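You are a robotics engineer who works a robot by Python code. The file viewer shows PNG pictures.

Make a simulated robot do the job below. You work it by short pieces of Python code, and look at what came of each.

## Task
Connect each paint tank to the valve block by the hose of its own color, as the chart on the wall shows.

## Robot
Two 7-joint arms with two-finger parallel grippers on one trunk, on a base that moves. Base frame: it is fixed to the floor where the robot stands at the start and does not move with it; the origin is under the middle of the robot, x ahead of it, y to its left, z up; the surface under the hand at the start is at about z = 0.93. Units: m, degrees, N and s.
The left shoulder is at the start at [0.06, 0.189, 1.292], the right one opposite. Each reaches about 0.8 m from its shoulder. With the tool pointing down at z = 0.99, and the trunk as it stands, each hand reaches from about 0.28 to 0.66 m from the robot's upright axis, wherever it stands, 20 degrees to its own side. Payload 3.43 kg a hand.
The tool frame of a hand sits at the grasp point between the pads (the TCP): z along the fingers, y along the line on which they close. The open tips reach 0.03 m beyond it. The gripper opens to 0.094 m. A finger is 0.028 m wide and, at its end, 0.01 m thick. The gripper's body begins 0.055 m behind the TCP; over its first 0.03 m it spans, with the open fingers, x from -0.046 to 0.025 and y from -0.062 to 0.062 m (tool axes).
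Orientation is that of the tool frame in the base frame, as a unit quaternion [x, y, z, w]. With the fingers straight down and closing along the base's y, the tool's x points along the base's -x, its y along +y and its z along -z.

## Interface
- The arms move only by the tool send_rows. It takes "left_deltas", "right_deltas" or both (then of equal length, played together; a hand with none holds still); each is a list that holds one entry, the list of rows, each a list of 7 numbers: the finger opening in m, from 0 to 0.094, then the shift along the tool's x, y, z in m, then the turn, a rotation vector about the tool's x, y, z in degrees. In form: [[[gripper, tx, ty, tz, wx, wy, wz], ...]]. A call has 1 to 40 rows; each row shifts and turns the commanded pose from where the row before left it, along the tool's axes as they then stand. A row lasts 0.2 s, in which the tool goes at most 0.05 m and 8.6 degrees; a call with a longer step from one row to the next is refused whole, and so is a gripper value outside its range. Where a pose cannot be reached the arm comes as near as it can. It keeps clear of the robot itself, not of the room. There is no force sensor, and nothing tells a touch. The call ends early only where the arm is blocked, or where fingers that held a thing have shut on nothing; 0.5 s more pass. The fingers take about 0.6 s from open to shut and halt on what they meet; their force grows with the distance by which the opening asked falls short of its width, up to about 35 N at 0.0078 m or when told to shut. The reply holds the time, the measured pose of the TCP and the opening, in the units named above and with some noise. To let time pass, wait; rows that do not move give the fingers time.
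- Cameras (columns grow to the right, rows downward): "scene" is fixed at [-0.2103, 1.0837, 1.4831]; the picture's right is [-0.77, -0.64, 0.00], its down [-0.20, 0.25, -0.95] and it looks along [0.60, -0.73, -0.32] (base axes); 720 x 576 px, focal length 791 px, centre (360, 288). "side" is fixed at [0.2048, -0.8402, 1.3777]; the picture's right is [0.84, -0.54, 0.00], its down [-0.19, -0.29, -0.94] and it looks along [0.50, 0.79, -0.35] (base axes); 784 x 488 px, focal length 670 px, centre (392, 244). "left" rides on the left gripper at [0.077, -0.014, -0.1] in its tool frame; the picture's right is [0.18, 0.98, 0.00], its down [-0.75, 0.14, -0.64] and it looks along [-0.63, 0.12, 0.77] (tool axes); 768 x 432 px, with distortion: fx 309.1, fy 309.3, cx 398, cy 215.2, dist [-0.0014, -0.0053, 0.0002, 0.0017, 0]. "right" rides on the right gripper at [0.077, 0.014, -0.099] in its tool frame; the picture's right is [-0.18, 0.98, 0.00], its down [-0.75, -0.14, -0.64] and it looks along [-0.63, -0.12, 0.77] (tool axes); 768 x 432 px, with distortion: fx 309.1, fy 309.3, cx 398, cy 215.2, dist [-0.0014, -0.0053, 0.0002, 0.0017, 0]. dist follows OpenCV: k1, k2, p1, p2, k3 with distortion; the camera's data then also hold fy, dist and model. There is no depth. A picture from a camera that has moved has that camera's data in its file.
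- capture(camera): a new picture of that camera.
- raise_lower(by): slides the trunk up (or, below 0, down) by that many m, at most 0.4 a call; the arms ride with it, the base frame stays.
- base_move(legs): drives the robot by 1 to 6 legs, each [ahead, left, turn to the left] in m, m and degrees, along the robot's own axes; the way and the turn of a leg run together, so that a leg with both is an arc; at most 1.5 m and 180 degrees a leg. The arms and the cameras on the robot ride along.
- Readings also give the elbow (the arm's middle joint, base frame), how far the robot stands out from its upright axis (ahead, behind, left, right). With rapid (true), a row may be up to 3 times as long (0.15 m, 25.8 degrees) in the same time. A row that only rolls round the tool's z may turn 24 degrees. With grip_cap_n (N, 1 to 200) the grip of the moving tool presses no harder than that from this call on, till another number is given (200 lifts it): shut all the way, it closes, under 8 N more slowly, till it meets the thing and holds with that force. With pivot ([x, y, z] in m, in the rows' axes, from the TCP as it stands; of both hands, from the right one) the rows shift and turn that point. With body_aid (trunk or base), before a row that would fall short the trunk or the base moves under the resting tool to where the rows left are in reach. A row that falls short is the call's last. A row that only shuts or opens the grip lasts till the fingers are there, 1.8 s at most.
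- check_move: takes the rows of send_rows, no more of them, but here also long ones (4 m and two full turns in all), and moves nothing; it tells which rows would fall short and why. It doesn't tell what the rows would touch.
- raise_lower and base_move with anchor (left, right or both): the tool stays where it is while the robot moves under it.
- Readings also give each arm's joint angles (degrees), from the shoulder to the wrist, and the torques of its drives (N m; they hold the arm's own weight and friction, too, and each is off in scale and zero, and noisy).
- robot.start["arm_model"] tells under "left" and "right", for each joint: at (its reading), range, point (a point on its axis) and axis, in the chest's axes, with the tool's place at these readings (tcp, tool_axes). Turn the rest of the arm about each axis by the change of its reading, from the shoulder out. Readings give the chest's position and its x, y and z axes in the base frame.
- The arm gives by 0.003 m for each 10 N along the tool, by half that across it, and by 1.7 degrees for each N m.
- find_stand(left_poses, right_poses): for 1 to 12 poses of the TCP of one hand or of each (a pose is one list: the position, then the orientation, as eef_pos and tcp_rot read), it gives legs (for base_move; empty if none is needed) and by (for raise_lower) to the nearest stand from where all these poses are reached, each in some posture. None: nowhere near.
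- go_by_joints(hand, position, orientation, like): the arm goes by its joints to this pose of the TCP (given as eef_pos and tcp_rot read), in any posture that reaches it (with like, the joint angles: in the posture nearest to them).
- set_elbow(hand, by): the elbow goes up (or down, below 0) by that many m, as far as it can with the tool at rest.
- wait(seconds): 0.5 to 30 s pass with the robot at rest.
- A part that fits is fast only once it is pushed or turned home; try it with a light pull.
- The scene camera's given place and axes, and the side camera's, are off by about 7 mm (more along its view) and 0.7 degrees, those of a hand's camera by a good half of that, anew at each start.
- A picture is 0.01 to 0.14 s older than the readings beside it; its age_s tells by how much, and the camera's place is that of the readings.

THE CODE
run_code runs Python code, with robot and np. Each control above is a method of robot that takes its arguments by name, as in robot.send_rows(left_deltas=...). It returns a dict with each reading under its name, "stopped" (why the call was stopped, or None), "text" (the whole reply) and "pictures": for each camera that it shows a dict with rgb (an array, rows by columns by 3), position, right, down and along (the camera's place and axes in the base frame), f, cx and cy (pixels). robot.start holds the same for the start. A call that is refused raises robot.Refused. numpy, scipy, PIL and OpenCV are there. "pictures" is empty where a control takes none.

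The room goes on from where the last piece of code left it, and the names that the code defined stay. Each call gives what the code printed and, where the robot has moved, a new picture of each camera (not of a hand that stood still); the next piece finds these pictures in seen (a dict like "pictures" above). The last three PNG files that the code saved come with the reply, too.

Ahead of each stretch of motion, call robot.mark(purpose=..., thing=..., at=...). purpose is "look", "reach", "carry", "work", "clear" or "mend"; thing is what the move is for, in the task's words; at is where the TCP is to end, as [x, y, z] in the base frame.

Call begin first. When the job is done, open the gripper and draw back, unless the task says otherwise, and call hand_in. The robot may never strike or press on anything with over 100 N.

Request:
begin()

```text
The code runs in /workdir/runs/start0.
time: 0.0
left_eef_pos: [0.3284, 0.4272, 1.2322]
left_tcp_rot: [0.0, 1.0, 0.001, 0.0]
left_opening: 0.094
left_joint angles: [41.7, 19.5, -4.4, 115.0, 0.0, 49.9, -41.7]
left_joint torques: [-0.28, -12.23, -5.44, -4.07, 0.04, -0.18, -0.01]
left_elbow: [0.155, 0.276, 1.5866]
right_eef_pos: [0.3168, -0.4384, 1.1721]
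right_tcp_rot: [0.0, 1.0, 0.0, -0.001]
right_opening: 0.0941
right_joint angles: [44.3, 17.3, 12.9, 109.8, 0.0, 39.9, -44.3]
right_joint torques: [0.68, -10.21, -7.33, -4.19, 0.01, 0.08, 0.07]
right_elbow: [0.1711, -0.2994, 1.563]
trunk travel left (down, up): [-0.864, 0.126]
robot x, y, heading: [-0.0017, -0.0018, -0.2]
stands out: [0.382, 0.23, 0.488, 0.5]
chest position: [0.0013, 0.0008, 1.2918]
chest axes: [[1.0, 0.0, -0.0009], [0.0, 1.0, 0.0001], [0.0009, -0.0001, 1.0]]
at 0 s; pictures: scene, right, left, side
```

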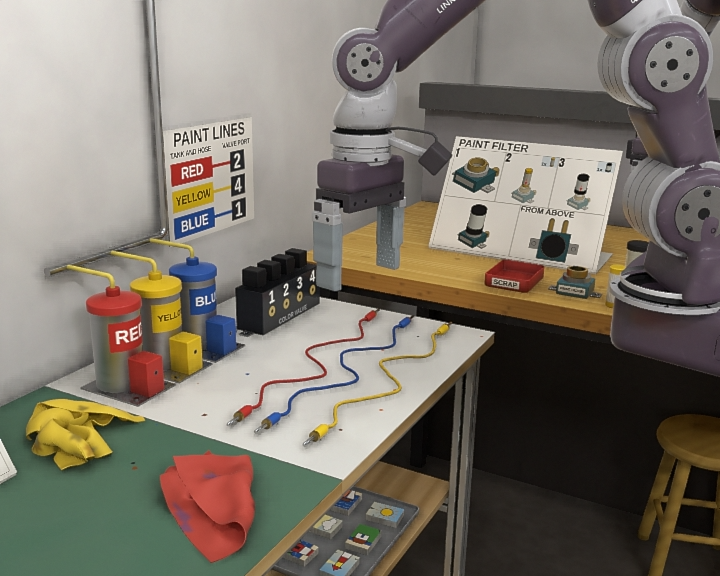

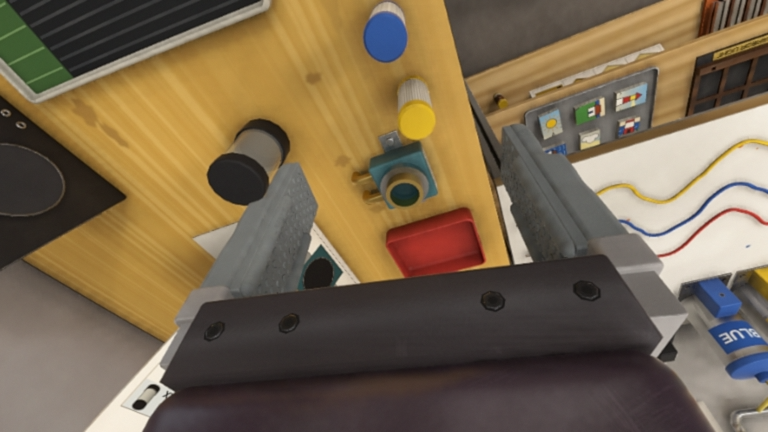

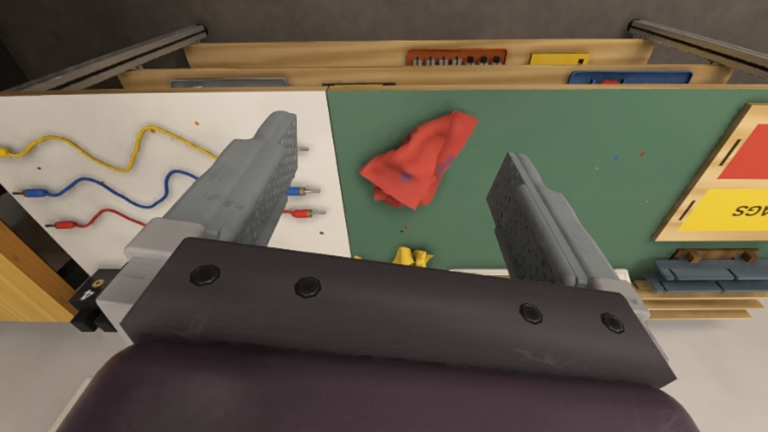

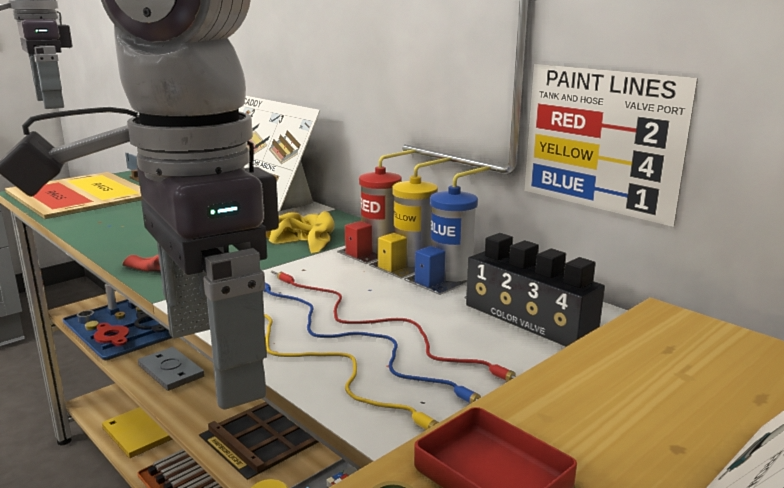

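```python
from PIL import Image
import cv2, json
S=robot.start
print(S.keys())
print(S['arm_model'])
P=S['pictures']
for k,v in P.items():
    print(k,{a:(b if a!='rgb' else b.shape) for a,b in v.items()})
def crop(p,box,name,s=4):
    im=Image.fromarray(p['rgb']).crop(box); im=im.resize((im.width*s,im.height*s),Image.BICUBIC); im.save(name)
crop(P['scene'],(70,230,350,460),'a.png',4)
crop(P['scene'],(200,290,480,460),'b.png',4)
crop(P['side'],(330,200,630,440),'c.png',4)
```

```text
dict_keys(['stopped', 'text', 'time', 'left_eef_pos', 'left_tcp_rot', 'left_opening', 'left_joint angles', 'left_joint torques', 'left_elbow', 'right_eef_pos', 'right_tcp_rot', 'right_opening', 'right_joint angles', 'right_joint torques', 'right_elbow', 'trunk travel left (down, up)', 'robot x, y, heading', 'stands out', 'chest position', 'chest axes', 'pictures', 'arm_model'])
{'left': {'at': [41.67, 19.55, -4.4, 114.98, 0.0, 49.86, -41.67], 'range': [[-129.0, 129.0], [-18.0, 155.0], [-26.0, 95.0], [2.0, 147.0], [-164.0, 164.0], [-115.0, 55.0], [-172.0, 172.0]], 'point': [[0.0589, 0.1889, -0.0996], [0.0588, 0.1889, 0.0004], [0.0983, 0.2242, 0.1501], [0.1542, 0.2741, 0.2943], [0.2203, 0.3329, 0.2651], [0.3255, 0.4264, 0.1467], [0.3256, 0.4264, 0.0767]], 'axis': [[-0.0009, 0.0001, 1.0], [-0.6648, 0.747, -0.0007], [-0.6648, 0.747, -0.0007], [-0.6648, 0.747, -0.0007], [-0.5718, -0.5082, 0.644], [-0.6648, 0.747, -0.0007], [-0.0011, -0.0001, 1.0]], 'slides': [False, False, False, False, False, False, False], 'tcp': [0.3257, 0.4264, -0.0583], 'tool_axes': [[-1.0, 0.0002, -0.0011], [0.0001, 1.0, 0.0001], [0.0011, 0.0001, -1.0]]}, 'right': {'at': [44.28, 17.3, 12.94, 109.84, 0.0, 39.92, -44.28], 'range': [[-129.0, 129.0], [-18.0, 155.0], [-26.0, 95.0], [2.0, 147.0], [-164.0, 164.0], [-115.0, 55.0],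 [-172.0, 172.0]], 'point': [[0.0589, -0.1888, -0.0995], [0.0588, -0.1888, 0.0005], [0.0924, -0.2217, 0.1521], [0.171, -0.2984, 0.2719], [0.2299, -0.3558, 0.2278], [0.3145, -0.4382, 0.0868], [0.3146, -0.4382, 0.0168]], 'axis': [[0.0009, -0.0001, -1.0], [0.6981, 0.716, 0.0006], [0.6981, 0.716, 0.0006], [0.6981, 0.716, 0.0006], [0.4602, -0.4481, -0.7664], [0.6981, 0.716, 0.0006], [0.001, -0.0001, -1.0]], 'slides': [False, False, False, False, False, False, False], 'tcp': [0.3147, -0.4382, -0.1182], 'tool_axes': [[-1.0, -0.0001, -0.001], [-0.0001, 1.0, -0.0001], [0.001, -0.0001, -1.0]]}}
scene {'position': array([-0.2103,  1.0837,  1.4831]), 'right': array([-0.7723, -0.6352,  0.    ]), 'down': array([-0.2034,  0.2473, -0.9473]), 'along': array([ 0.6017, -0.7317, -0.3203]), 'f': 791.3, 'cx': 360.0, 'cy': 288.0, 'age_s': 0.032, 'rgb': (576, 720, 3)}
right {'position': array([ 0.2402, -0.4232,  1.2734]), 'right': array([ 0.1837,  0.983 , -0.0016]), 'down': array([ 0.7537, -0.1397,  0.6422]), 'along': array([ 0.6311, -0.1191, -0.7666]), 'f': 309.1, 'cx': 398.0, 'cy': 215.2, 'fy': 309.3, 'dist': array([-0.0014, -0.0053,  0.0002,  0.0017,  0.    ]), 'model': 'radial', 'age_s': 0.036, 'rgb': (432, 768, 3)}
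left {'position': array([0.2518, 0.4117, 1.3322]), 'right': array([-0.1838,  0.9829,  0.    ]), 'down': array([0.7551, 0.1412, 0.6403]), 'along': array([ 0.6294,  0.1177, -0.7682]), 'f': 309.1, 'cx': 398.0, 'cy': 215.2, 'fy': 309.3, 'dist': array([-0.0014, -0.0053,  0.0002,  0.0017,  0.    ]), 'model': 'radial', 'age_s': 0.022, 'rgb': (432, 768, 3)}
side {'position': array([ 0.2048, -0.8402,  1.3777]), 'right': array([ 0.8441, -0.5362,  0.    ]), 'down': array([-0.1867, -0.2938, -0.9375]), 'along': array([ 0.5027,  0.7913, -0.3481]), 'f': 670.4, 'cx': 392.0, 'cy': 244.0, 'age_s': 0.023, 'rgb': (488, 784, 3)}
at 0 s; pictures: a.png, b.png, c.png
```

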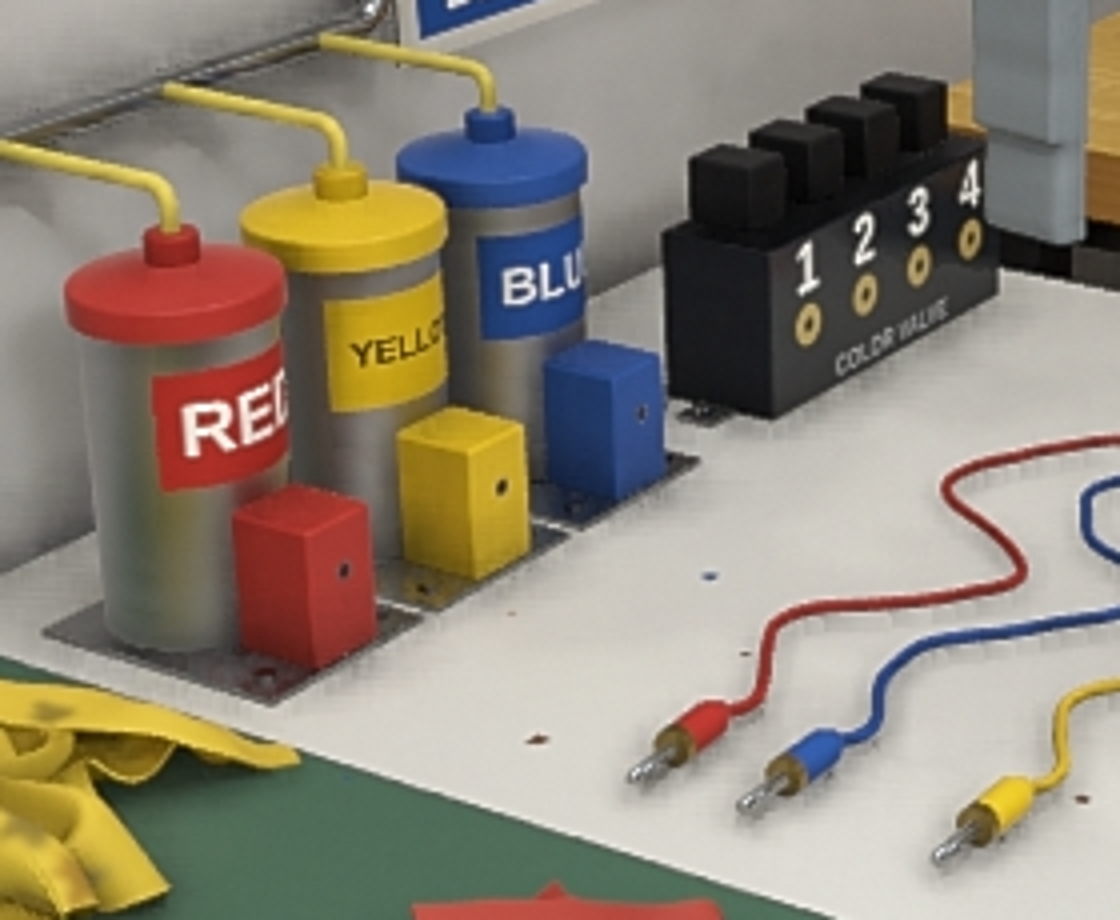

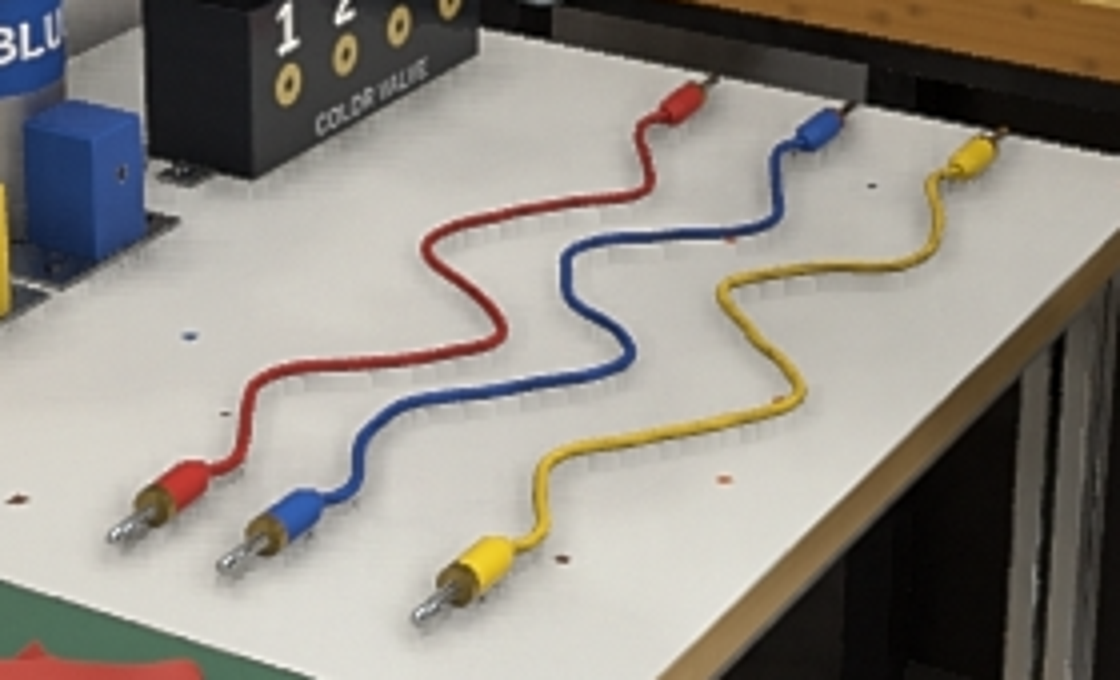

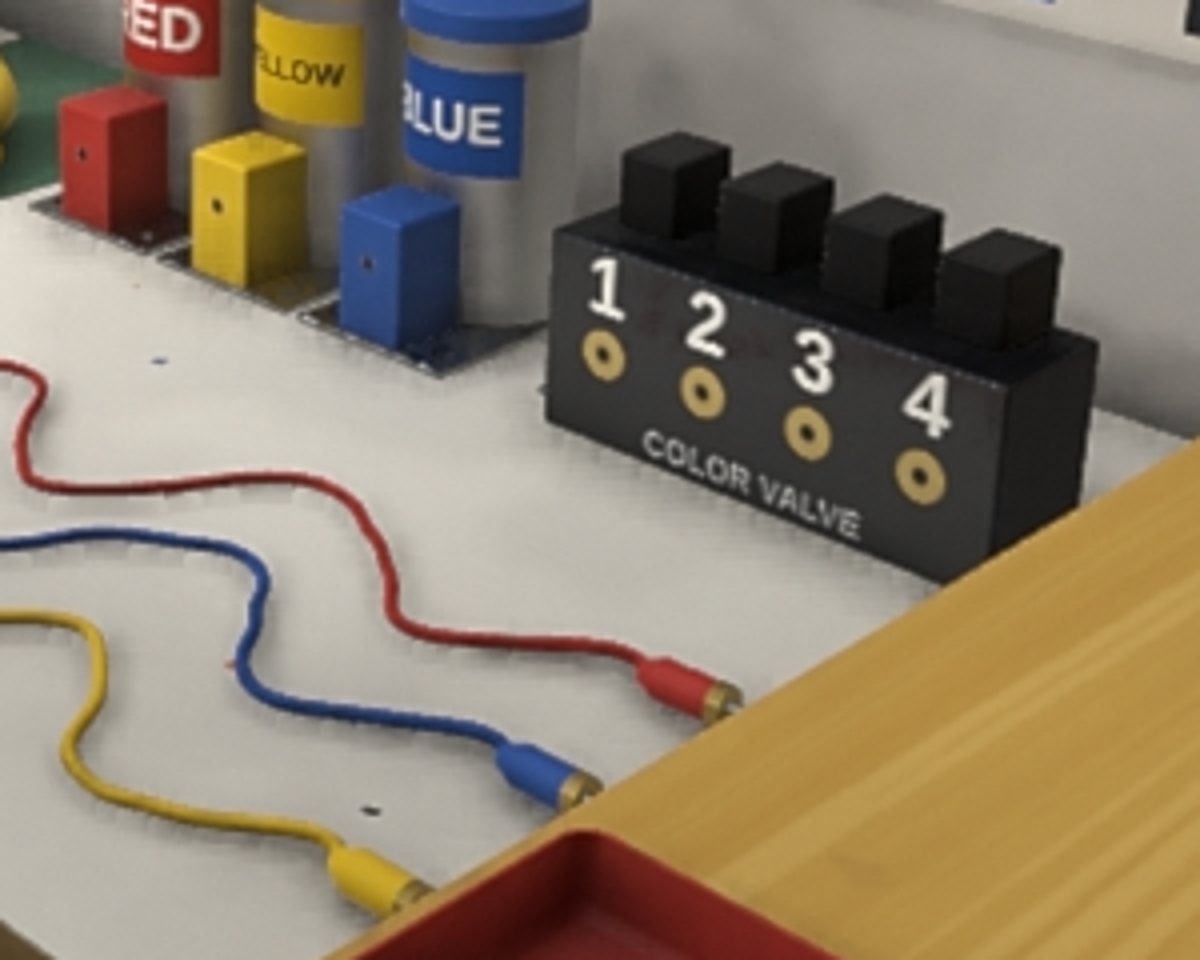

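```python
from scipy.spatial.transform import Rotation as Rot
np.set_printoptions(precision=4,suppress=True,linewidth=150)
def ray(p,uv):
    u,v=uv
    if 'dist' in p:
        K=np.array([[p['f'],0,p['cx']],[0,p['fy'],p['cy']],[0,0,1]])
        x,y=cv2.undistortPoints(np.array([[[u,v]]],float),K,np.array(p['dist'],float))[0,0]
    else:
        x=(u-p['cx'])/p['f']; y=(v-p['cy'])/p['f']
    d=np.array(p['along'])+x*np.array(p['right'])+y*np.array(p['down'])
    return np.array(p['position'],float),d/np.linalg.norm(d)
def proj(p,X):
    d=np.array(X,float)-p['position']
    c=np.array([d@p['right'],d@p['down'],d@p['along']])
    if 'dist' in p:
        K=np.array([[p['f'],0,p['cx']],[0,p['fy'],p['cy']],[0,0,1]])
        return cv2.projectPoints(c[None],np.zeros(3),np.zeros(3),K,np.array(p['dist'],float))[0][0,0]
    return np.array([p['cx']+p['f']*c[0]/c[2],p['cy']+p['f']*c[1]/c[2]])
def tri(obs):
    A=np.zeros((3,3));b=np.zeros(3);R=[]
    for p,uv in obs:
        o,d=ray(p,uv);M=np.eye(3)-np.outer(d,d);A+=M;b+=M@o;R.append((o,M))
    X=np.linalg.solve(A,b)
    return X,[round(float(np.linalg.norm(M@(X-o))),4) for o,M in R]
def onz(p,uv,z):
    o,d=ray(p,uv);return o+d*(z-o[2])/d[2]
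sc=lambda x,y:(70+x/4,230+y/4)
sb=lambda x,y:(200+x/4,290+y/4)
sd=lambda x,y:(330+x/4,200+y/4)
pts={'Rt':(sc(344,570),sd(83,154)),'Yt':(sc(502,486),sd(217,205)),'Bt':(sc(642,412),sd(367,263)),
'v1':(sc(808,325),sd(603,355)),'v2':(sc(865,294),sd(702,392)),'v3':(sc(918,266),sd(807,433)),'v4':(sc(969,238),sd(920,476)),
'Rr':(sb(683,102),sd(675,685)),'Br':(sb(818,130),sd(535,773)),'Yr':(sb(971,157),sd(368,878)),
'vcorner_bot':(sc(773,417),sd(548,420)),'vcorner_top':(sc(768,250),sd(555,230)),
}
for k,(a,b) in pts.items():
    print(k,*tri([(P['scene'],a),(P['side'],b)]))
crop(P['left'],(0,90,384,340),'a.png',4)
crop(P['right'],(500,100,768,432),'b.png',4)
crop(P['side'],(230,230,400,380),'c.png',6)
```

```text
Rt [0.8543 0.3404 0.8984] [0.0077, 0.0077]
Yt [0.8742 0.2372 0.8984] [0.0075, 0.0075]
Bt [0.8945 0.1338 0.8979] [0.0074, 0.0074]
v1 [ 0.9233 -0.0076  0.8961] [0.0071, 0.0071]
v2 [ 0.9338 -0.061   0.8964] [0.007, 0.007]
v3 [ 0.9447 -0.1138  0.8957] [0.007, 0.007]
v4 [ 0.9555 -0.1673  0.8957] [0.0071, 0.0071]
Rr [ 0.8057 -0.1946  0.8611] [0.0066, 0.0066]
Br [ 0.7263 -0.2121  0.8596] [0.006, 0.006]
Yr [ 0.6409 -0.2325  0.8598] [0.0055, 0.0055]
vcorner_bot [0.9194 0.0231 0.8538] [0.008, 0.008]
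vcorner_top [0.9184 0.0235 0.9468] [0.0075, 0.0075]
at 0 s; pictures: a.png, b.png, c.png
```

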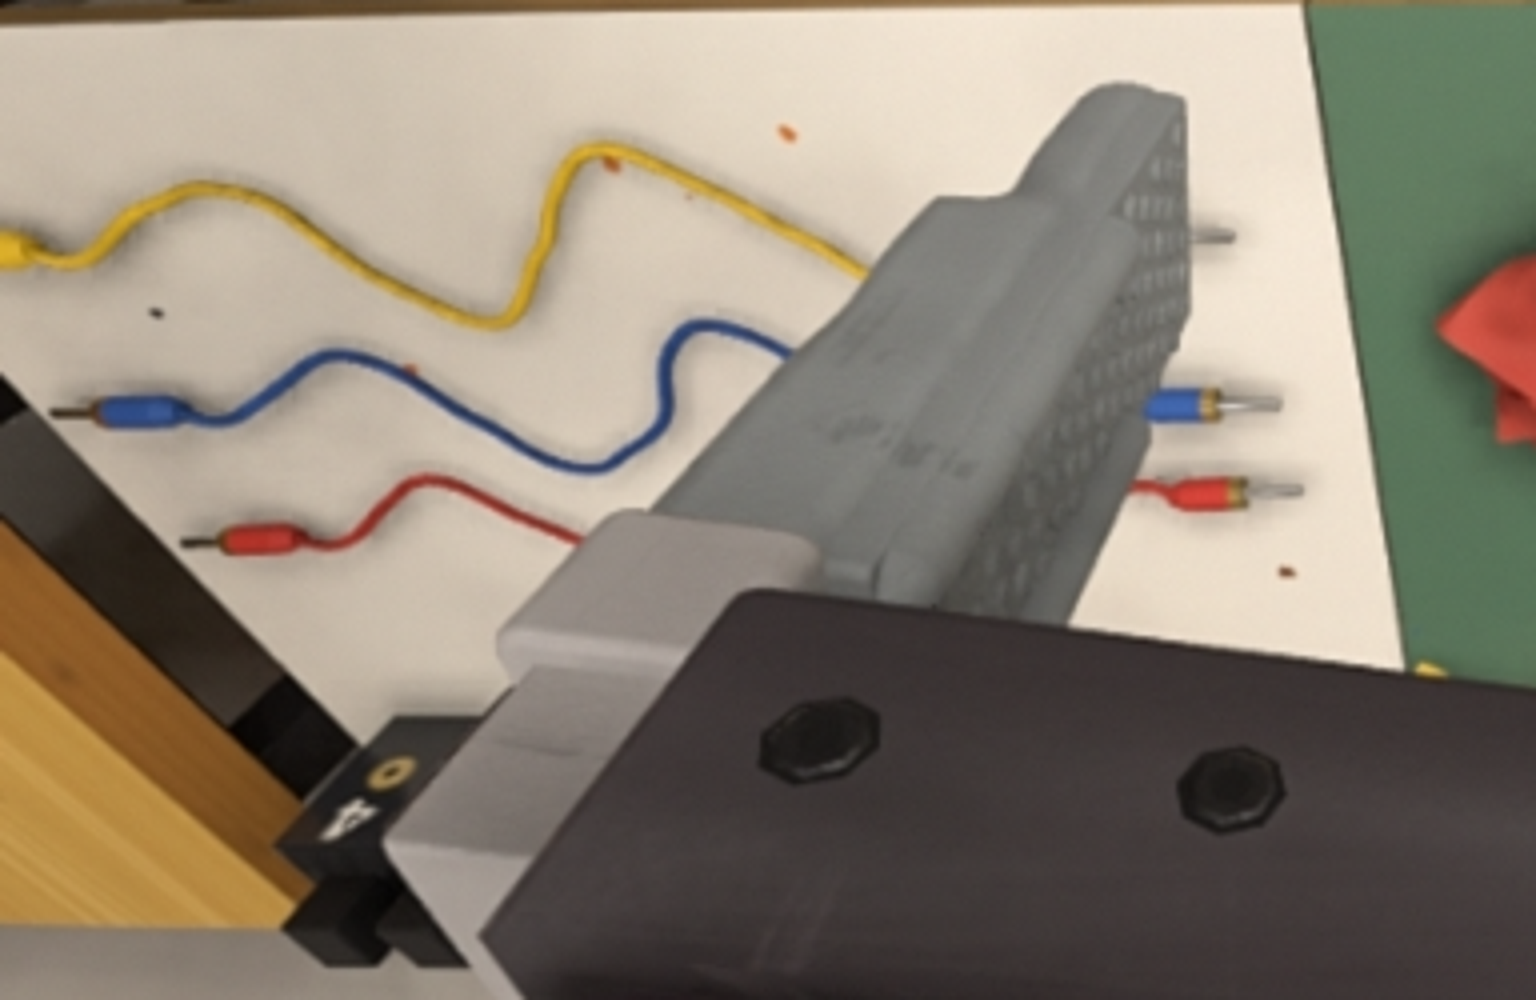

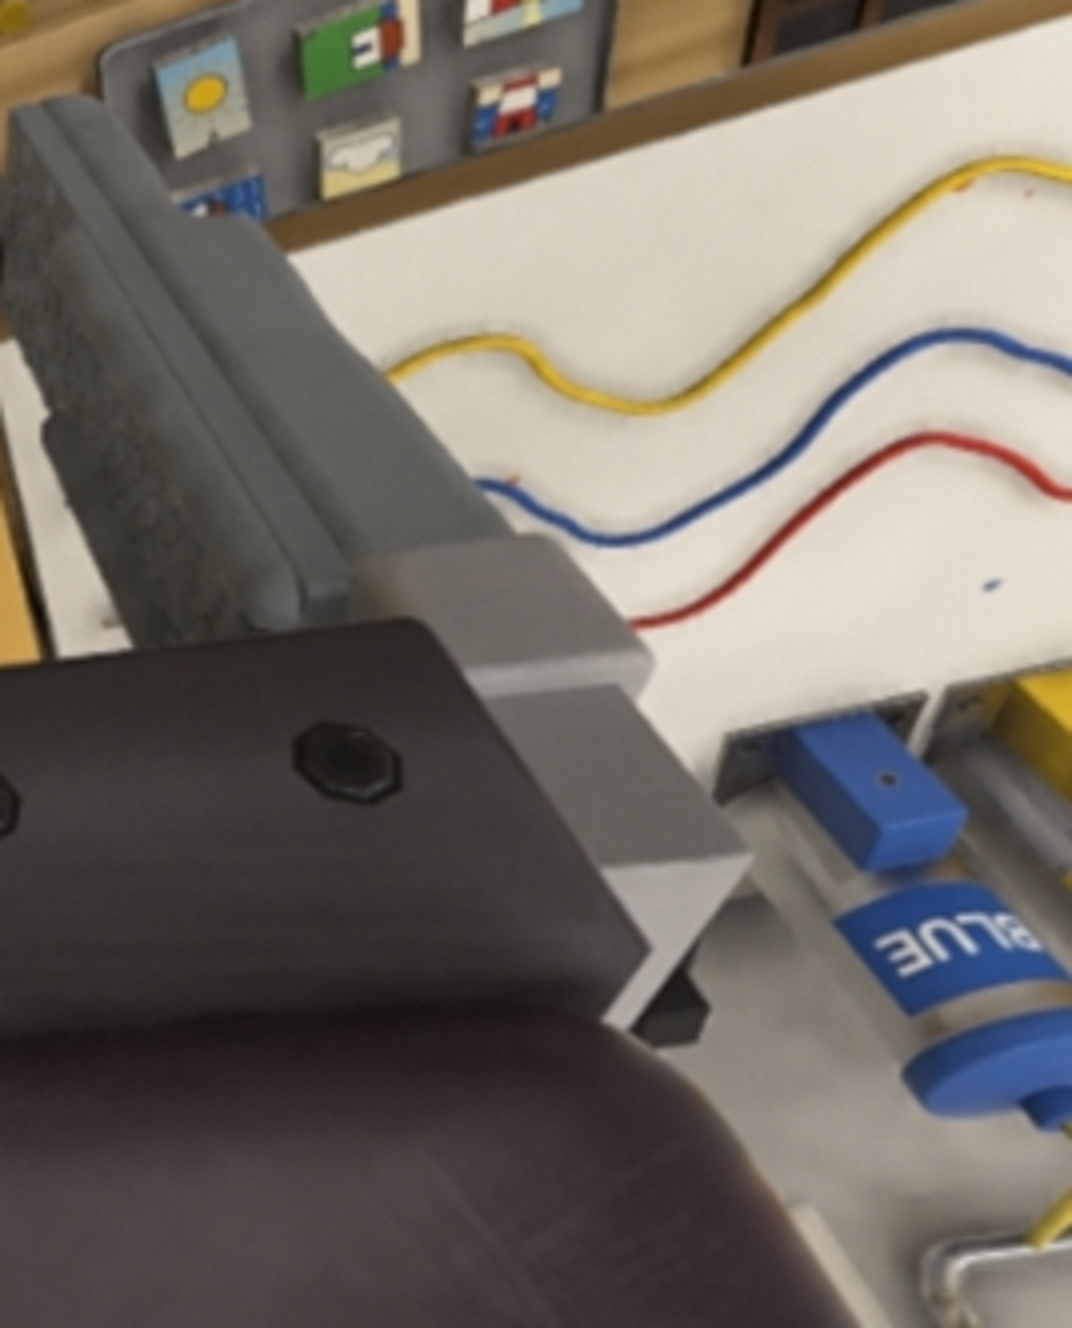

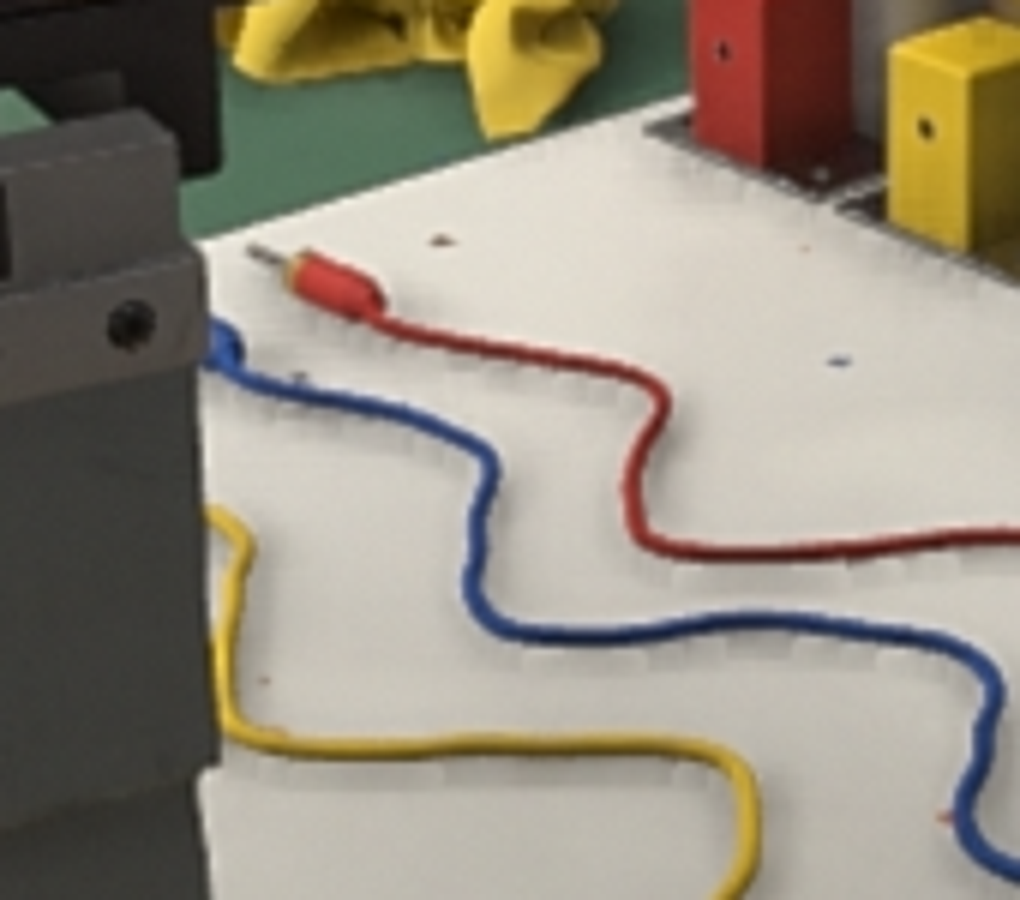

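```python
sl=lambda x,y:(x/4,90+y/4)
sr=lambda x,y:(500+x/4,100+y/4)
se=lambda x,y:(230+x/6,230+y/6)
OB={ # name: {cam:uv}
'Rt':dict(scene=sc(344,570),side=sd(83,154)),
'Yt':dict(scene=sc(502,486),side=sd(217,205)),
'Bt':dict(scene=sc(642,412),side=sd(367,263),right=sr(887,779)),
'v1':dict(scene=sc(808,325),side=sd(603,355)),
'v2':dict(scene=sc(865,294),side=sd(702,392)),
'v3':dict(scene=sc(918,266),side=sd(807,433)),
'v4':dict(scene=sc(969,238),side=sd(920,476),left=sl(391,772)),
's_brown':dict(scene=sc(538,740),side=se(441,241),left=sl(1287,572)),
's_blue':dict(scene=sc(710,576),side=se(839,361),right=sr(991,585)),
's_black':dict(scene=sb(871,186),side=sd(371,810),left=sl(156,313)),
's_orange':dict(scene=sb(724,480),left=sl(787,133)),
'Rl_tip':dict(scene=sb(111,539),side=se(249,250),left=sl(1302,490)),
'Bl_tip':dict(scene=sb(220,570),left=sl(1281,404)),
'Yl_tip':dict(scene=sb(415,619),left=sl(1235,236)),
'Rr_tip':dict(scene=sb(718,76),left=sl(182,542)),
'Br_tip':dict(scene=sb(855,103),left=sl(52,413)),
'Rr':dict(scene=sb(683,102),side=sd(675,685),left=sl(264,539)),
'Br':dict(scene=sb(818,130),side=sd(535,773),left=sl(141,411)),
'Rl':dict(scene=sb(184,484),side=se(338,286),left=sl(1200,494)),
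}
from scipy.optimize import least_squares
def adj(p,d):
    q=dict(p);R=Rot.from_rotvec(d[3:]).as_matrix()
    q['position']=p['position']+d[:3]
    for k in('right','down','along'):q[k]=R@p[k]
    return q
cams=['scene','side','left','right'];names=list(OB)
X0=np.array([tri([(P[c],uv) for c,uv in OB[n].items()])[0] for n in names])
def res(x):
    r=[];C={}
    for i,c in enumerate(cams):
        d=x[6*i:6*i+6];C[c]=adj(P[c],d);k=1 if i<2 else .55
        r+=list(d[:3]/(.005*k))+list(d[3:]/np.radians(.5*k))
    X=x[24:].reshape(-1,3)
    for n,Xi in zip(names,X):
        for c,uv in OB[n].items(): r+=list((proj(C[c],Xi)-uv)/.4)
    return np.array(r)
so=least_squares(res,np.r_[np.zeros(24),X0.ravel()])
print(so.cost,so.x[:24].reshape(4,6))
W=dict(zip(names,so.x[24:].reshape(-1,3)))
C0={c:adj(P[c],so.x[6*i:6*i+6]) for i,c in enumerate(cams)}
d=W['Rt']-W['v4'];yaw=np.arctan2(-d[0],d[1]);print('yaw',np.degrees(yaw))
Rt_=Rot.from_euler('z',yaw).as_matrix()
for n in names:print(n,W[n],Rt_.T@W[n])
zt=0.853
for n,c,uv,z in [('front','scene',(342,481),zt),('frontR','scene',(494,333),zt),('front','left',(326,91),zt),('wood','right',(441,0),.93),('wood','right',(507,262),.93),('wood','side',(650,298),.93),('wood','side',(345,480),.93),('wood','scene',(610,315),.93),('wood','scene',(345,267),.93),('Yr','scene',sb(971,157),.861),('Yl','scene',sb(488,562),.861),('Bl','scene',sb(297,512),.861)]:
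    X=onz(C0[c],uv,z);print(n,c,X,Rt_.T@X)
```

```text
5.713047587607543 [[-0.0016  0.0002  0.     -0.0044  0.0143 -0.0001]
 [-0.0013  0.0001 -0.0011  0.0024 -0.0003  0.0024]
 [ 0.0013 -0.0003 -0.0005 -0.0009 -0.0036  0.0003]
 [-0.0004  0.0002  0.0008  0.0023 -0.0004  0.0005]]
yaw 11.27537558433447
Rt [0.8454 0.3406 0.8947] [0.8957 0.1688 0.8947]
Yt [0.8654 0.2375 0.8946] [0.8951 0.0637 0.8946]
Bt [0.8856 0.1344 0.8941] [ 0.8948 -0.0414  0.8941]
v1 [ 0.9147 -0.0072  0.8923] [ 0.8956 -0.1859  0.8923]
v2 [ 0.9253 -0.0606  0.8925] [ 0.8956 -0.2403  0.8925]
v3 [ 0.9361 -0.1134  0.8919] [ 0.8958 -0.2943  0.8919]
v4 [ 0.9466 -0.167   0.8918] [ 0.8957 -0.3488  0.8918]
s_brown [0.7295 0.3335 0.8502] [0.7806 0.1845 0.8502]
s_blue [0.7949 0.1756 0.8491] [0.8139 0.0168 0.8491]
s_black [ 0.6652 -0.1881  0.8472] [ 0.6156 -0.3145  0.8472]
s_orange [0.5195 0.1243 0.8488] [0.5338 0.0203 0.8488]
Rl_tip [0.6629 0.3409 0.859 ] [0.7168 0.2047 0.859 ]
Bl_tip [0.612  0.3293 0.8588] [0.6646 0.2033 0.8588]
Yl_tip [0.5266 0.3082 0.8601] [0.5767 0.1992 0.8601]
Rr_tip [ 0.8051 -0.2347  0.8608] [ 0.7437 -0.3875  0.8608]
Br_tip [ 0.7287 -0.2603  0.8566] [ 0.6638 -0.3977  0.8566]
Rr [ 0.7978 -0.1938  0.8578] [ 0.7445 -0.3461  0.8578]
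Br [ 0.7179 -0.2126  0.8577] [ 0.6625 -0.3488  0.8577]
Rl [0.6733 0.2917 0.8608] [0.7174 0.1544 0.8608]
front scene [0.424  0.3373 0.853 ] [0.4818 0.2479 0.853 ]
frontR scene [ 0.5466 -0.2978  0.853 ] [ 0.4778 -0.3989  0.853 ]
front left [0.4271 0.3321 0.853 ] [0.4838 0.2422 0.853 ]
wood right [ 0.2771 -0.3897  0.93  ] [ 0.1956 -0.4364  0.93  ]
wood right [ 0.6563 -0.3161  0.93  ] [ 0.5819 -0.4383  0.93  ]
wood side [ 1.062  -0.2431  0.93  ] [ 0.994 -0.446  0.93 ]
wood side [ 0.452  -0.3594  0.93  ] [ 0.373  -0.4408  0.93  ]
wood scene [ 0.3288 -0.364   0.93  ] [ 0.2513 -0.4212  0.93  ]
wood scene [ 0.9233 -0.2538  0.93  ] [ 0.8558 -0.4294  0.93  ]
Yr scene [ 0.6292 -0.2268  0.861 ] [ 0.5727 -0.3454  0.861 ]
Yl scene [0.5336 0.2585 0.861 ] [0.5738 0.1491 0.861 ]
Bl scene [0.6199 0.2788 0.861 ] [0.6624 0.1522 0.861 ]
at 0 s; pictures: none, as the robot has not moved
```

```python
AM=S['arm_model']
def fk(h,q,pts=False):
    m=AM[h];R=np.eye(3);t=np.zeros(3);PP=[]
    for i in range(7):
        p=np.array(m['point'][i]);a=np.array(m['axis'][i]);a=a/np.linalg.norm(a)
        PP.append(R@p+t)
        Ri=Rot.from_rotvec(a*np.radians(q[i]-m['at'][i])).as_matrix()
        t=R@(p-Ri@p)+t;R=R@Ri
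    out=(R@np.array(m['tcp'])+t,R@np.array(m['tool_axes']).T)
    return out+(np.array(PP),) if pts else out
def ik(h,p,R,q0=None):
    m=AM[h];rg=np.array(m['range']);q0=np.array(m['at'] if q0 is None else q0,float)
    q0=np.clip(q0,rg[:,0]+1.1,rg[:,1]-1.1)
    def f(q):
        pp,RR=fk(h,q);return np.r_[(pp-p)*1000,Rot.from_matrix(RR@R.T).as_rotvec()*200,(q-q0)*.002]
    s=least_squares(f,q0,bounds=(rg[:,0]+1,rg[:,1]-1),max_nfev=60)
    return s.x,np.linalg.norm(s.fun[:6])
def TW(a,l,z):return Rt_@np.array([a,l,z])
def toolR(head,tilt,base_yaw=None):
    # head: pin heading relative to table 'ahead' (deg); tilt: fingers lean toward pin direction
    y=yaw if base_yaw is None else base_yaw
    R0=np.diag([-1.,1,-1])
    return Rot.from_euler('z',y+np.radians(head)).as_matrix()@Rot.from_euler('y',-np.radians(tilt)).as_matrix()@R0
print(toolR(0,20,0))
def poses(t):
    L=[((a,.145,.88),90) for a in(.717,.663,.574)]+[((.87,l,.915),0) for l in(.169,-.041,.064)]
    R=[((a,-.34,.88),-90) for a in(.744,.663,.573)]+[((.87,l,.915),0) for l in(-.24,-.186,-.349)]
    return L,R
for t in(20,):
  for (ba,bl,cz) in[(.2,-.08,1.29),(.2,-.08,1.35),(.25,-.08,1.3)]:
    print('tilt',t,'base',ba,bl,cz)
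    L,R=poses(t)
    for h,LL in(('left',L),('right',R)):
        for p,hd in LL:
            q,e=ik(h,np.array(p)-[ba,bl,cz],toolR(hd,t,0))
            print(h,p,hd,np.round(q),round(e,1))
L,R=poses(20)
f=lambda LL:[list(TW(*p))+list(Rot.from_matrix(toolR(hd,20)).as_quat()) for p,hd in LL]
print(robot.find_stand(left_poses=f(L),right_poses=f(R))['text'])
```

```text
[[-0.9397  0.      0.342 ]
 [ 0.      1.      0.    ]
 [-0.342   0.     -0.9397]]
tilt 20 base 0.2 -0.08 1.29
left (0.717, 0.145, 0.88) 90 [ -4.  83.  -4.  78. 139. -32. -49.] 0.0
left (0.663, 0.145, 0.88) 90 [ -5.  78.  -2.  93. 122. -24. -30.] 0.0
left (0.574, 0.145, 0.88) 90 [ -6.  68.  11. 106.  80. -20.  17.] 0.0
left (0.87, 0.169, 0.915) 0 [  6.  93.  -8.  47.   5.  28. -10.] 0.0
left (0.87, -0.041, 0.915) 0 [-15. 102. -11.  31.  -8.  39.  21.] 0.0
left (0.87, 0.064, 0.915) 0 [-5. 92. -8. 48. -3. 28.  8.] 0.0
right (0.744, -0.34, 0.88) -90 [  0.  84.   0.  66. 144. -36. -60.] 0.0
right (0.663, -0.34, 0.88) -90 [  0.  74.   5.  89. 119. -23. -31.] 0.0
right (0.573, -0.34, 0.88) -90 [  0.  62.  24.  99.  78. -20.  13.] 0.0
right (0.87, -0.24, 0.915) 0 [-3. 89. -1. 44. -2. 28.  5.] 0.0
right (0.87, -0.186, 0.915) 0 [-9. 91. -2. 41. -6. 30. 13.] 0.0
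right (0.87, -0.349, 0.915) 0 [  8.  91.  -2.  41.   6.  30. -13.] 0.0
tilt 20 base 0.2 -0.08 1.35
left (0.717, 0.145, 0.88) 90 [ -4.  95.  -5.  67. 140. -32. -50.] 0.0
left (0.663, 0.145, 0.88) 90 [ -5.  88.  -2.  83. 122. -24. -29.] 0.0
left (0.574, 0.145, 0.88) 90 [ -6.  79.  12.  96.  78. -20.  20.] 0.0
left (0.87, 0.169, 0.915) 0 [  6. 114. -12.  20.   3.  38.  -9.] 1.8
left (0.87, -0.041, 0.915) 0 [-15. 114. -12.  20.  -8.  37.  21.] 14.3
left (0.87, 0.064, 0.915) 0 [ -5. 114. -12.  20.  -3.  39.   6.] 0.7
right (0.744, -0.34, 0.88) -90 [  0.  97.  -2.  54. 145. -37. -61.] 0.0
right (0.663, -0.34, 0.88) -90 [  0.  85.   4.  79. 118. -23. -30.] 0.0
right (0.573, -0.34, 0.88) -90 [  0.  73.  24.  89.  75. -21.  16.] 0.0
right (0.87, -0.24, 0.915) 0 [ -3. 112. -11.  22.  -2.  37.   4.] 0.0
right (0.87, -0.186, 0.915) 0 [ -9. 114. -12.  20.  -5.  38.  12.] 3.9
right (0.87, -0.349, 0.915) 0 [  8. 114. -12.  20.   5.  38. -11.] 3.6
tilt 20 base 0.25 -0.08 1.3
left (0.717, 0.145, 0.88) 90 [ -5.  80.  -2.  90. 124. -24. -31.] 0.0
left (0.663, 0.145, 0.88) 90 [ -5.  75.   3. 101.  99. -20.  -3.] 0.0
left (0.574, 0.145, 0.88) 90 [ -7.  61.  29. 104.  62. -23.  38.] 0.0
left (0.87, 0.169, 0.915) 0 [  7.  82.  -2.  67.  11.  13. -17.] 0.0
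left (0.87, -0.041, 0.915) 0 [ -17.   88.   -8.   63.  162.  -19. -147.] 0.0
left (0.87, 0.064, 0.915) 0 [-5. 81.  0. 67. -8. 13. 13.] 0.0
right (0.744, -0.34, 0.88) -90 [  0.  79.   3.  80. 131. -27. -44.] 0.0
right (0.663, -0.34, 0.88) -90 [  0.  70.  12.  96.  95. -20.  -5.] 0.0
right (0.573, -0.34, 0.88) -90 [  0.  54.  42.  95.  62. -23.  30.] 0.0
right (0.87, -0.24, 0.915) 0 [-3. 76. 10. 61. -5. 13.  8.] 0.0
right (0.87, -0.186, 0.915) 0 [-10.  76.  12.  57. -12.  16.  21.] 0.0
right (0.87, -0.349, 0.915) 0 [  9.  78.   7.  60.  12.  15. -21.] 0.0
legs: [[0.3, -0.075, 0.0], [0.0, 0.0, 15.0]]
by: -0.2
at 0 s; pictures: scene, side
```

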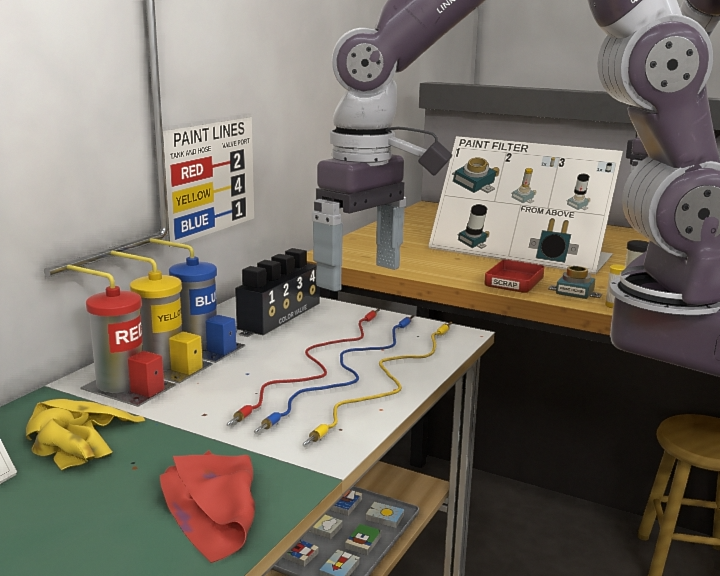

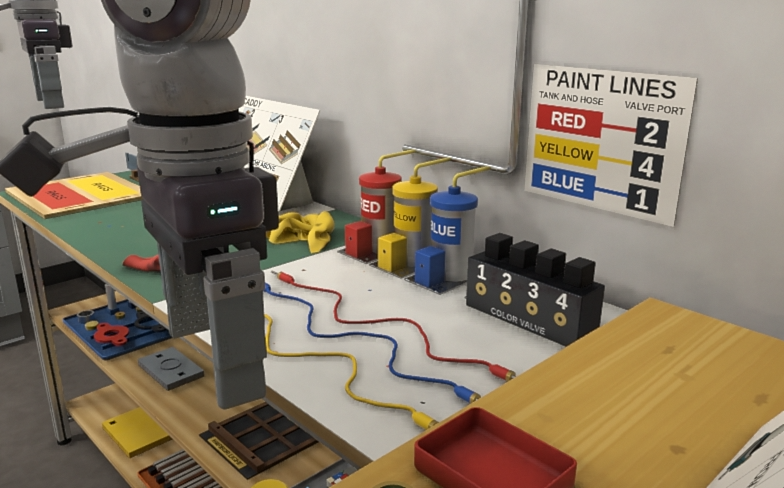

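```python
for t in(20,):
  for (ba,bl,cz) in[(.18,-.08,1.25),(.18,-.08,1.2),(.21,-.08,1.22),(.21,-.08,1.17)]:
    print('tilt',t,'base',ba,bl,cz)
    L,R=poses(t)
    for h,LL in(('left',L),('right',R)):
        for p,hd in LL:
            q0=[0,70,0,80,-30 if hd else 0,35,120 if hd else 0]
            q,e=ik(h,np.array(p)-[ba,bl,cz],toolR(hd,t,0),q0)
            q2,e2=ik(h,np.array(p)+[0 if hd else -.05,0,.08]-[ba,bl,cz],toolR(hd,t,0),q0)
            print(h,p,hd,np.round(q),round(e,1),'| up',np.round(q2[4:]),round(e2,1))
```

```text
tilt 20 base 0.18 -0.08 1.25
left (0.717, 0.145, 0.88) 90 [ -4.  76.   0.  74. -35.  36. 124.] 0.0 | up [-32.  40. 120.] 0.0
left (0.663, 0.145, 0.88) 90 [ -5.  67.   9.  86. -47.  28. 138.] 0.0 | up [-41.  32. 131.] 0.0
left (0.574, 0.145, 0.88) 90 [ -6.  44.  44.  86. -67.  22. 161.] 0.0 | up [-60.  23. 154.] 0.0
left (0.87, 0.169, 0.915) 0 [  6.  93. -10.  41.   4.  36.  -9.] 0.0 | up [  6.  24. -11.] 0.0
left (0.87, -0.041, 0.915) 0 [-15. 104. -12.  20.  -7.  49.  18.] 3.2 | up [-11.  30.  25.] 0.0
left (0.87, 0.064, 0.915) 0 [ -5.  92. -10.  43.  -3.  35.   7.] 0.0 | up [-4. 24.  9.] 0.0
right (0.744, -0.34, 0.88) -90 [  0.  81.  -3.  66. -32.  40. 115.] 0.0 | up [-30.  43. 113.] 0.0
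right (0.663, -0.34, 0.88) -90 [  0.  66.   9.  86. -50.  27. 136.] 0.0 | up [-43.  30. 129.] 0.0
right (0.573, -0.34, 0.88) -90 [  0.  42.  47.  84. -71.  21. 160.] 0.0 | up [-64.  22. 152.] 0.0
right (0.87, -0.24, 0.915) 0 [ -3.  91. -10.  44.  -2.  35.   4.] 0.0 | up [-3. 23.  6.] 0.0
right (0.87, -0.186, 0.915) 0 [ -8.  94. -11.  39.  -5.  38.  12.] 0.0 | up [-7. 25. 15.] 0.0
right (0.87, -0.349, 0.915) 0 [  8.  94. -11.  39.   5.  38. -11.] 0.0 | up [  7.  25. -15.] 0.0
tilt 20 base 0.18 -0.08 1.2
left (0.717, 0.145, 0.88) 90 [ -4.  69.  -0.  80. -34.  38. 122.] 0.0 | up [-30.  43. 117.] 0.0
left (0.663, 0.145, 0.88) 90 [ -5.  60.   6.  93. -43.  30. 134.] 0.0 | up [-36.  35. 126.] 0.0
left (0.574, 0.145, 0.88) 90 [ -6.  39.  34.  98. -63.  22. 157.] 0.0 | up [-52.  26. 145.] 0.0
left (0.87, 0.169, 0.915) 0 [  6.  84. -10.  50.   3.  37.  -9.] 0.0 | up [  5.  29. -10.] 0.0
left (0.87, -0.041, 0.915) 0 [-15.  92. -12.  35.  -7.  46.  19.] 0.0 | up [-10.  34.  24.] 0.0
left (0.87, 0.064, 0.915) 0 [ -5.  83. -10.  51.  -3.  36.   6.] 0.0 | up [-4. 28.  8.] 0.0
right (0.744, -0.34, 0.88) -90 [  0.  74.  -3.  72. -31.  42. 114.] 0.0 | up [-28.  47. 110.] 0.0
right (0.663, -0.34, 0.88) -90 [  0.  59.   7.  93. -46.  28. 132.] 0.0 | up [-38.  34. 123.] 0.0
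right (0.573, -0.34, 0.88) -90 [  0.  37.  38.  96. -67.  22. 156.] 0.0 | up [-56.  24. 143.] 0.0
right (0.87, -0.24, 0.915) 0 [-3. 83. -9. 51. -2. 35.  4.] 0.0 | up [-2. 28.  5.] 0.0
right (0.87, -0.186, 0.915) 0 [ -8.  85. -10.  48.  -5.  38.  12.] 0.0 | up [-6. 30. 14.] 0.0
right (0.87, -0.349, 0.915) 0 [  8.  85. -10.  48.   5.  38. -11.] 0.0 | up [  6.  30. -14.] 0.0
tilt 20 base 0.21 -0.08 1.22
left (0.717, 0.145, 0.88) 90 [ -4.  67.   4.  86. -40.  32. 130.] 0.0 | up [-34.  37. 123.] 0.0
left (0.663, 0.145, 0.88) 90 [ -5.  57.  14.  94. -52.  26. 145.] 0.0 | up [-43.  30. 134.] 0.0
left (0.574, 0.145, 0.88) 90 [ -6.  32.  52.  91. -69.  21. 164.] 0.0 | up [-61.  23. 155.] 0.0
left (0.87, 0.169, 0.915) 0 [  6.  78.  -6.  63.   5.  26. -11.] 0.0 | up [  7.  21. -13.] 0.0
left (0.87, -0.041, 0.915) 0 [-16.  82.  -8.  54. -10.  32.  23.] 0.0 | up [-13.  26.  28.] 0.0
left (0.87, 0.064, 0.915) 0 [-5. 77. -6. 63. -4. 25.  8.] 0.0 | up [-5. 20. 10.] 0.0
right (0.744, -0.34, 0.88) -90 [  0.  71.   0.  79. -36.  35. 121.] 0.0 | up [-32.  40. 116.] 0.0
right (0.663, -0.34, 0.88) -90 [  0.  56.  16.  94. -56.  24. 143.] 0.0 | up [-46.  29. 132.] 0.0
right (0.573, -0.34, 0.88) -90 [  0.  31.  53.  90. -75.  21. 164.] 0.0 | up [-65.  22. 153.] 0.0
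right (0.87, -0.24, 0.915) 0 [-3. 77. -5. 64. -2. 25.  5.] 0.0 | up [-3. 20.  6.] 0.0
right (0.87, -0.186, 0.915) 0 [-9. 78. -6. 61. -7. 27. 14.] 0.0 | up [-9. 22. 18.] 0.0
right (0.87, -0.349, 0.915) 0 [  9.  78.  -6.  61.   6.  27. -14.] 0.0 | up [  9.  22. -17.] 0.0
tilt 20 base 0.21 -0.08 1.17
left (0.717, 0.145, 0.88) 90 [ -4.  60.   2.  91. -37.  35. 126.] 0.0 | up [-31.  42. 119.] 0.0
left (0.663, 0.145, 0.88) 90 [ -5.  51.   9. 101. -47.  28. 138.] 0.0 | up [-37.  35. 127.] 0.0
left (0.574, 0.145, 0.88) 90 [ -6.  29.  40. 104. -64.  22. 159.] 0.0 | up [-51.  26. 145.] 0.0
left (0.87, 0.169, 0.915) 0 [  6.  71.  -7.  67.   5.  29. -10.] 0.0 | up [  5.  26. -12.] 0.0
left (0.87, -0.041, 0.915) 0 [-16.  76.  -8.  59.  -9.  35.  23.] 0.0 | up [-11.  31.  26.] 0.0
left (0.87, 0.064, 0.915) 0 [-5. 71. -6. 67. -3. 29.  8.] 0.0 | up [-4. 26.  9.] 0.0
right (0.744, -0.34, 0.88) -90 [  0.  64.  -1.  84. -34.  38. 118.] 0.0 | up [-29.  44. 112.] 0.0
right (0.663, -0.34, 0.88) -90 [  0.  50.  10. 101. -50.  27. 136.] 0.0 | up [-39.  33. 124.] 0.0
right (0.573, -0.34, 0.88) -90 [  0.  26.  44. 102. -68.  22. 157.] 0.0 | up [-56.  24. 143.] 0.0
right (0.87, -0.24, 0.915) 0 [-3. 70. -6. 68. -2. 28.  5.] 0.0 | up [-3. 26.  6.] 0.0
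right (0.87, -0.186, 0.915) 0 [-9. 72. -7. 66. -6. 30. 14.] 0.0 | up [-7. 27. 16.] 0.0
right (0.87, -0.349, 0.915) 0 [  9.  72.  -7.  66.   6.  30. -13.] 0.0 | up [  7.  27. -15.] 0.0
at 0 s; pictures: none, as the robot has not moved
```

```python
for n,c,uv,z in [('stool leg','scene',(640,547),0),('stool seat','scene',(690,440),.45),('stool seat','scene',(690,440),.6),('signL','scene',(429,246),.93),('signR','scene',(597,272),.93),('tray','scene',(513,280),.95),('filter','scene',(575,290),.95),('bowl','right',(265,140),.93),('yel','right',(413,92),.93)]:
    X=onz(C0[c],uv,z);print(n,c,X,Rt_.T@X)
print(TW(.185,-.07,0))
```

```text
stool leg scene [ 0.383  -0.9831  0.    ] [ 0.1834 -1.039   0.    ]
stool seat scene [ 0.2687 -0.8758  0.45  ] [ 0.0923 -0.9115  0.45  ]
stool seat scene [ 0.199  -0.5913  0.6   ] [ 0.0795 -0.6188  0.6   ]
signL scene [ 0.8795 -0.5323  0.93  ] [ 0.7584 -0.6939  0.93  ]
signR scene [ 0.465  -0.6139  0.93  ] [ 0.336 -0.693  0.93 ]
tray scene [ 0.5533 -0.3761  0.95  ] [ 0.4691 -0.4771  0.95  ]
filter scene [ 0.4237 -0.404   0.95  ] [ 0.3366 -0.479   0.95  ]
bowl right [ 0.3773 -0.612   0.93  ] [ 0.2503 -0.6739  0.93  ]
yel right [ 0.3543 -0.4275  0.93  ] [ 0.2639 -0.4885  0.93  ]
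[ 0.1951 -0.0325  0.    ]
at 0 s; pictures: none, as the robot has not moved
```

```python
robot.mark(purpose="reach",thing="red hose",at=[float(v) for v in TW(.717,.145,.88)])
r=robot.base_move(legs=[[0.193,-0.05,11.45]])
print(r['text'])
r1=r
if not r['stopped']:
    r=robot.raise_lower(by=-0.08);print(r['text'])
```

```text
time: 2.1
left_eef_pos: [0.4348, 0.4489, 1.2319]
left_tcp_rot: [-0.097, 0.995, 0.0, -0.002]
left_opening: 0.094
left_joint angles: [41.6, 19.6, -4.4, 114.9, -0.1, 49.9, -41.6]
left_joint torques: [0.01, -13.13, -5.72, -3.87, 0.02, -0.12, -0.02]
left_elbow: [0.294, 0.2671, 1.5873]
right_eef_pos: [0.5893, -0.4008, 1.1714]
right_tcp_rot: [-0.097, 0.995, -0.001, -0.001]
right_opening: 0.0941
right_joint angles: [44.2, 17.4, 12.9, 109.7, -0.1, 40.0, -44.2]
right_joint torques: [0.86, -10.26, -7.35, -4.3, 0.01, 0.11, 0.09]
right_elbow: [0.4184, -0.2924, 1.5642]
trunk travel left (down, up): [-0.864, 0.126]
robot x, y, heading: [0.1961, -0.0294, 11.2]
stands out: [0.385, 0.265, 0.488, 0.501]
chest position: [0.196, -0.0323, 1.2921]
chest axes: [[0.9813, 0.1924, -0.0025], [-0.1924, 0.9813, 0.0004], [0.0025, 0.0001, 1.0]]
time: 3.6
left_eef_pos: [0.4317, 0.4485, 1.1535]
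left_tcp_rot: [-0.097, 0.995, 0.0, -0.001]
left_opening: 0.094
left_joint angles: [41.6, 19.8, -4.9, 115.3, -0.1, 49.8, -41.6]
left_joint torques: [0.21, -11.87, -5.46, -4.09, 0.05, -0.22, -0.07]
left_elbow: [0.2947, 0.2686, 1.5075]
right_eef_pos: [0.5885, -0.4003, 1.0928]
right_tcp_rot: [-0.097, 0.995, -0.001, -0.001]
right_opening: 0.0941
right_joint angles: [44.2, 16.7, 14.4, 108.9, -0.1, 40.1, -44.2]
right_joint torques: [0.83, -9.8, -7.14, -4.34, 0.06, 0.01, 0.04]
right_elbow: [0.4143, -0.2899, 1.4811]
trunk travel left (down, up): [-0.784, 0.206]
robot x, y, heading: [0.196, -0.0294, 11.2]
stands out: [0.382, 0.265, 0.488, 0.5]
chest position: [0.1938, -0.0328, 1.212]
chest axes: [[0.9813, 0.1924, -0.0007], [-0.1924, 0.9813, 0.0], [0.0007, 0.0001, 1.0]]
at 4 s; pictures: scene, right, left, side
```

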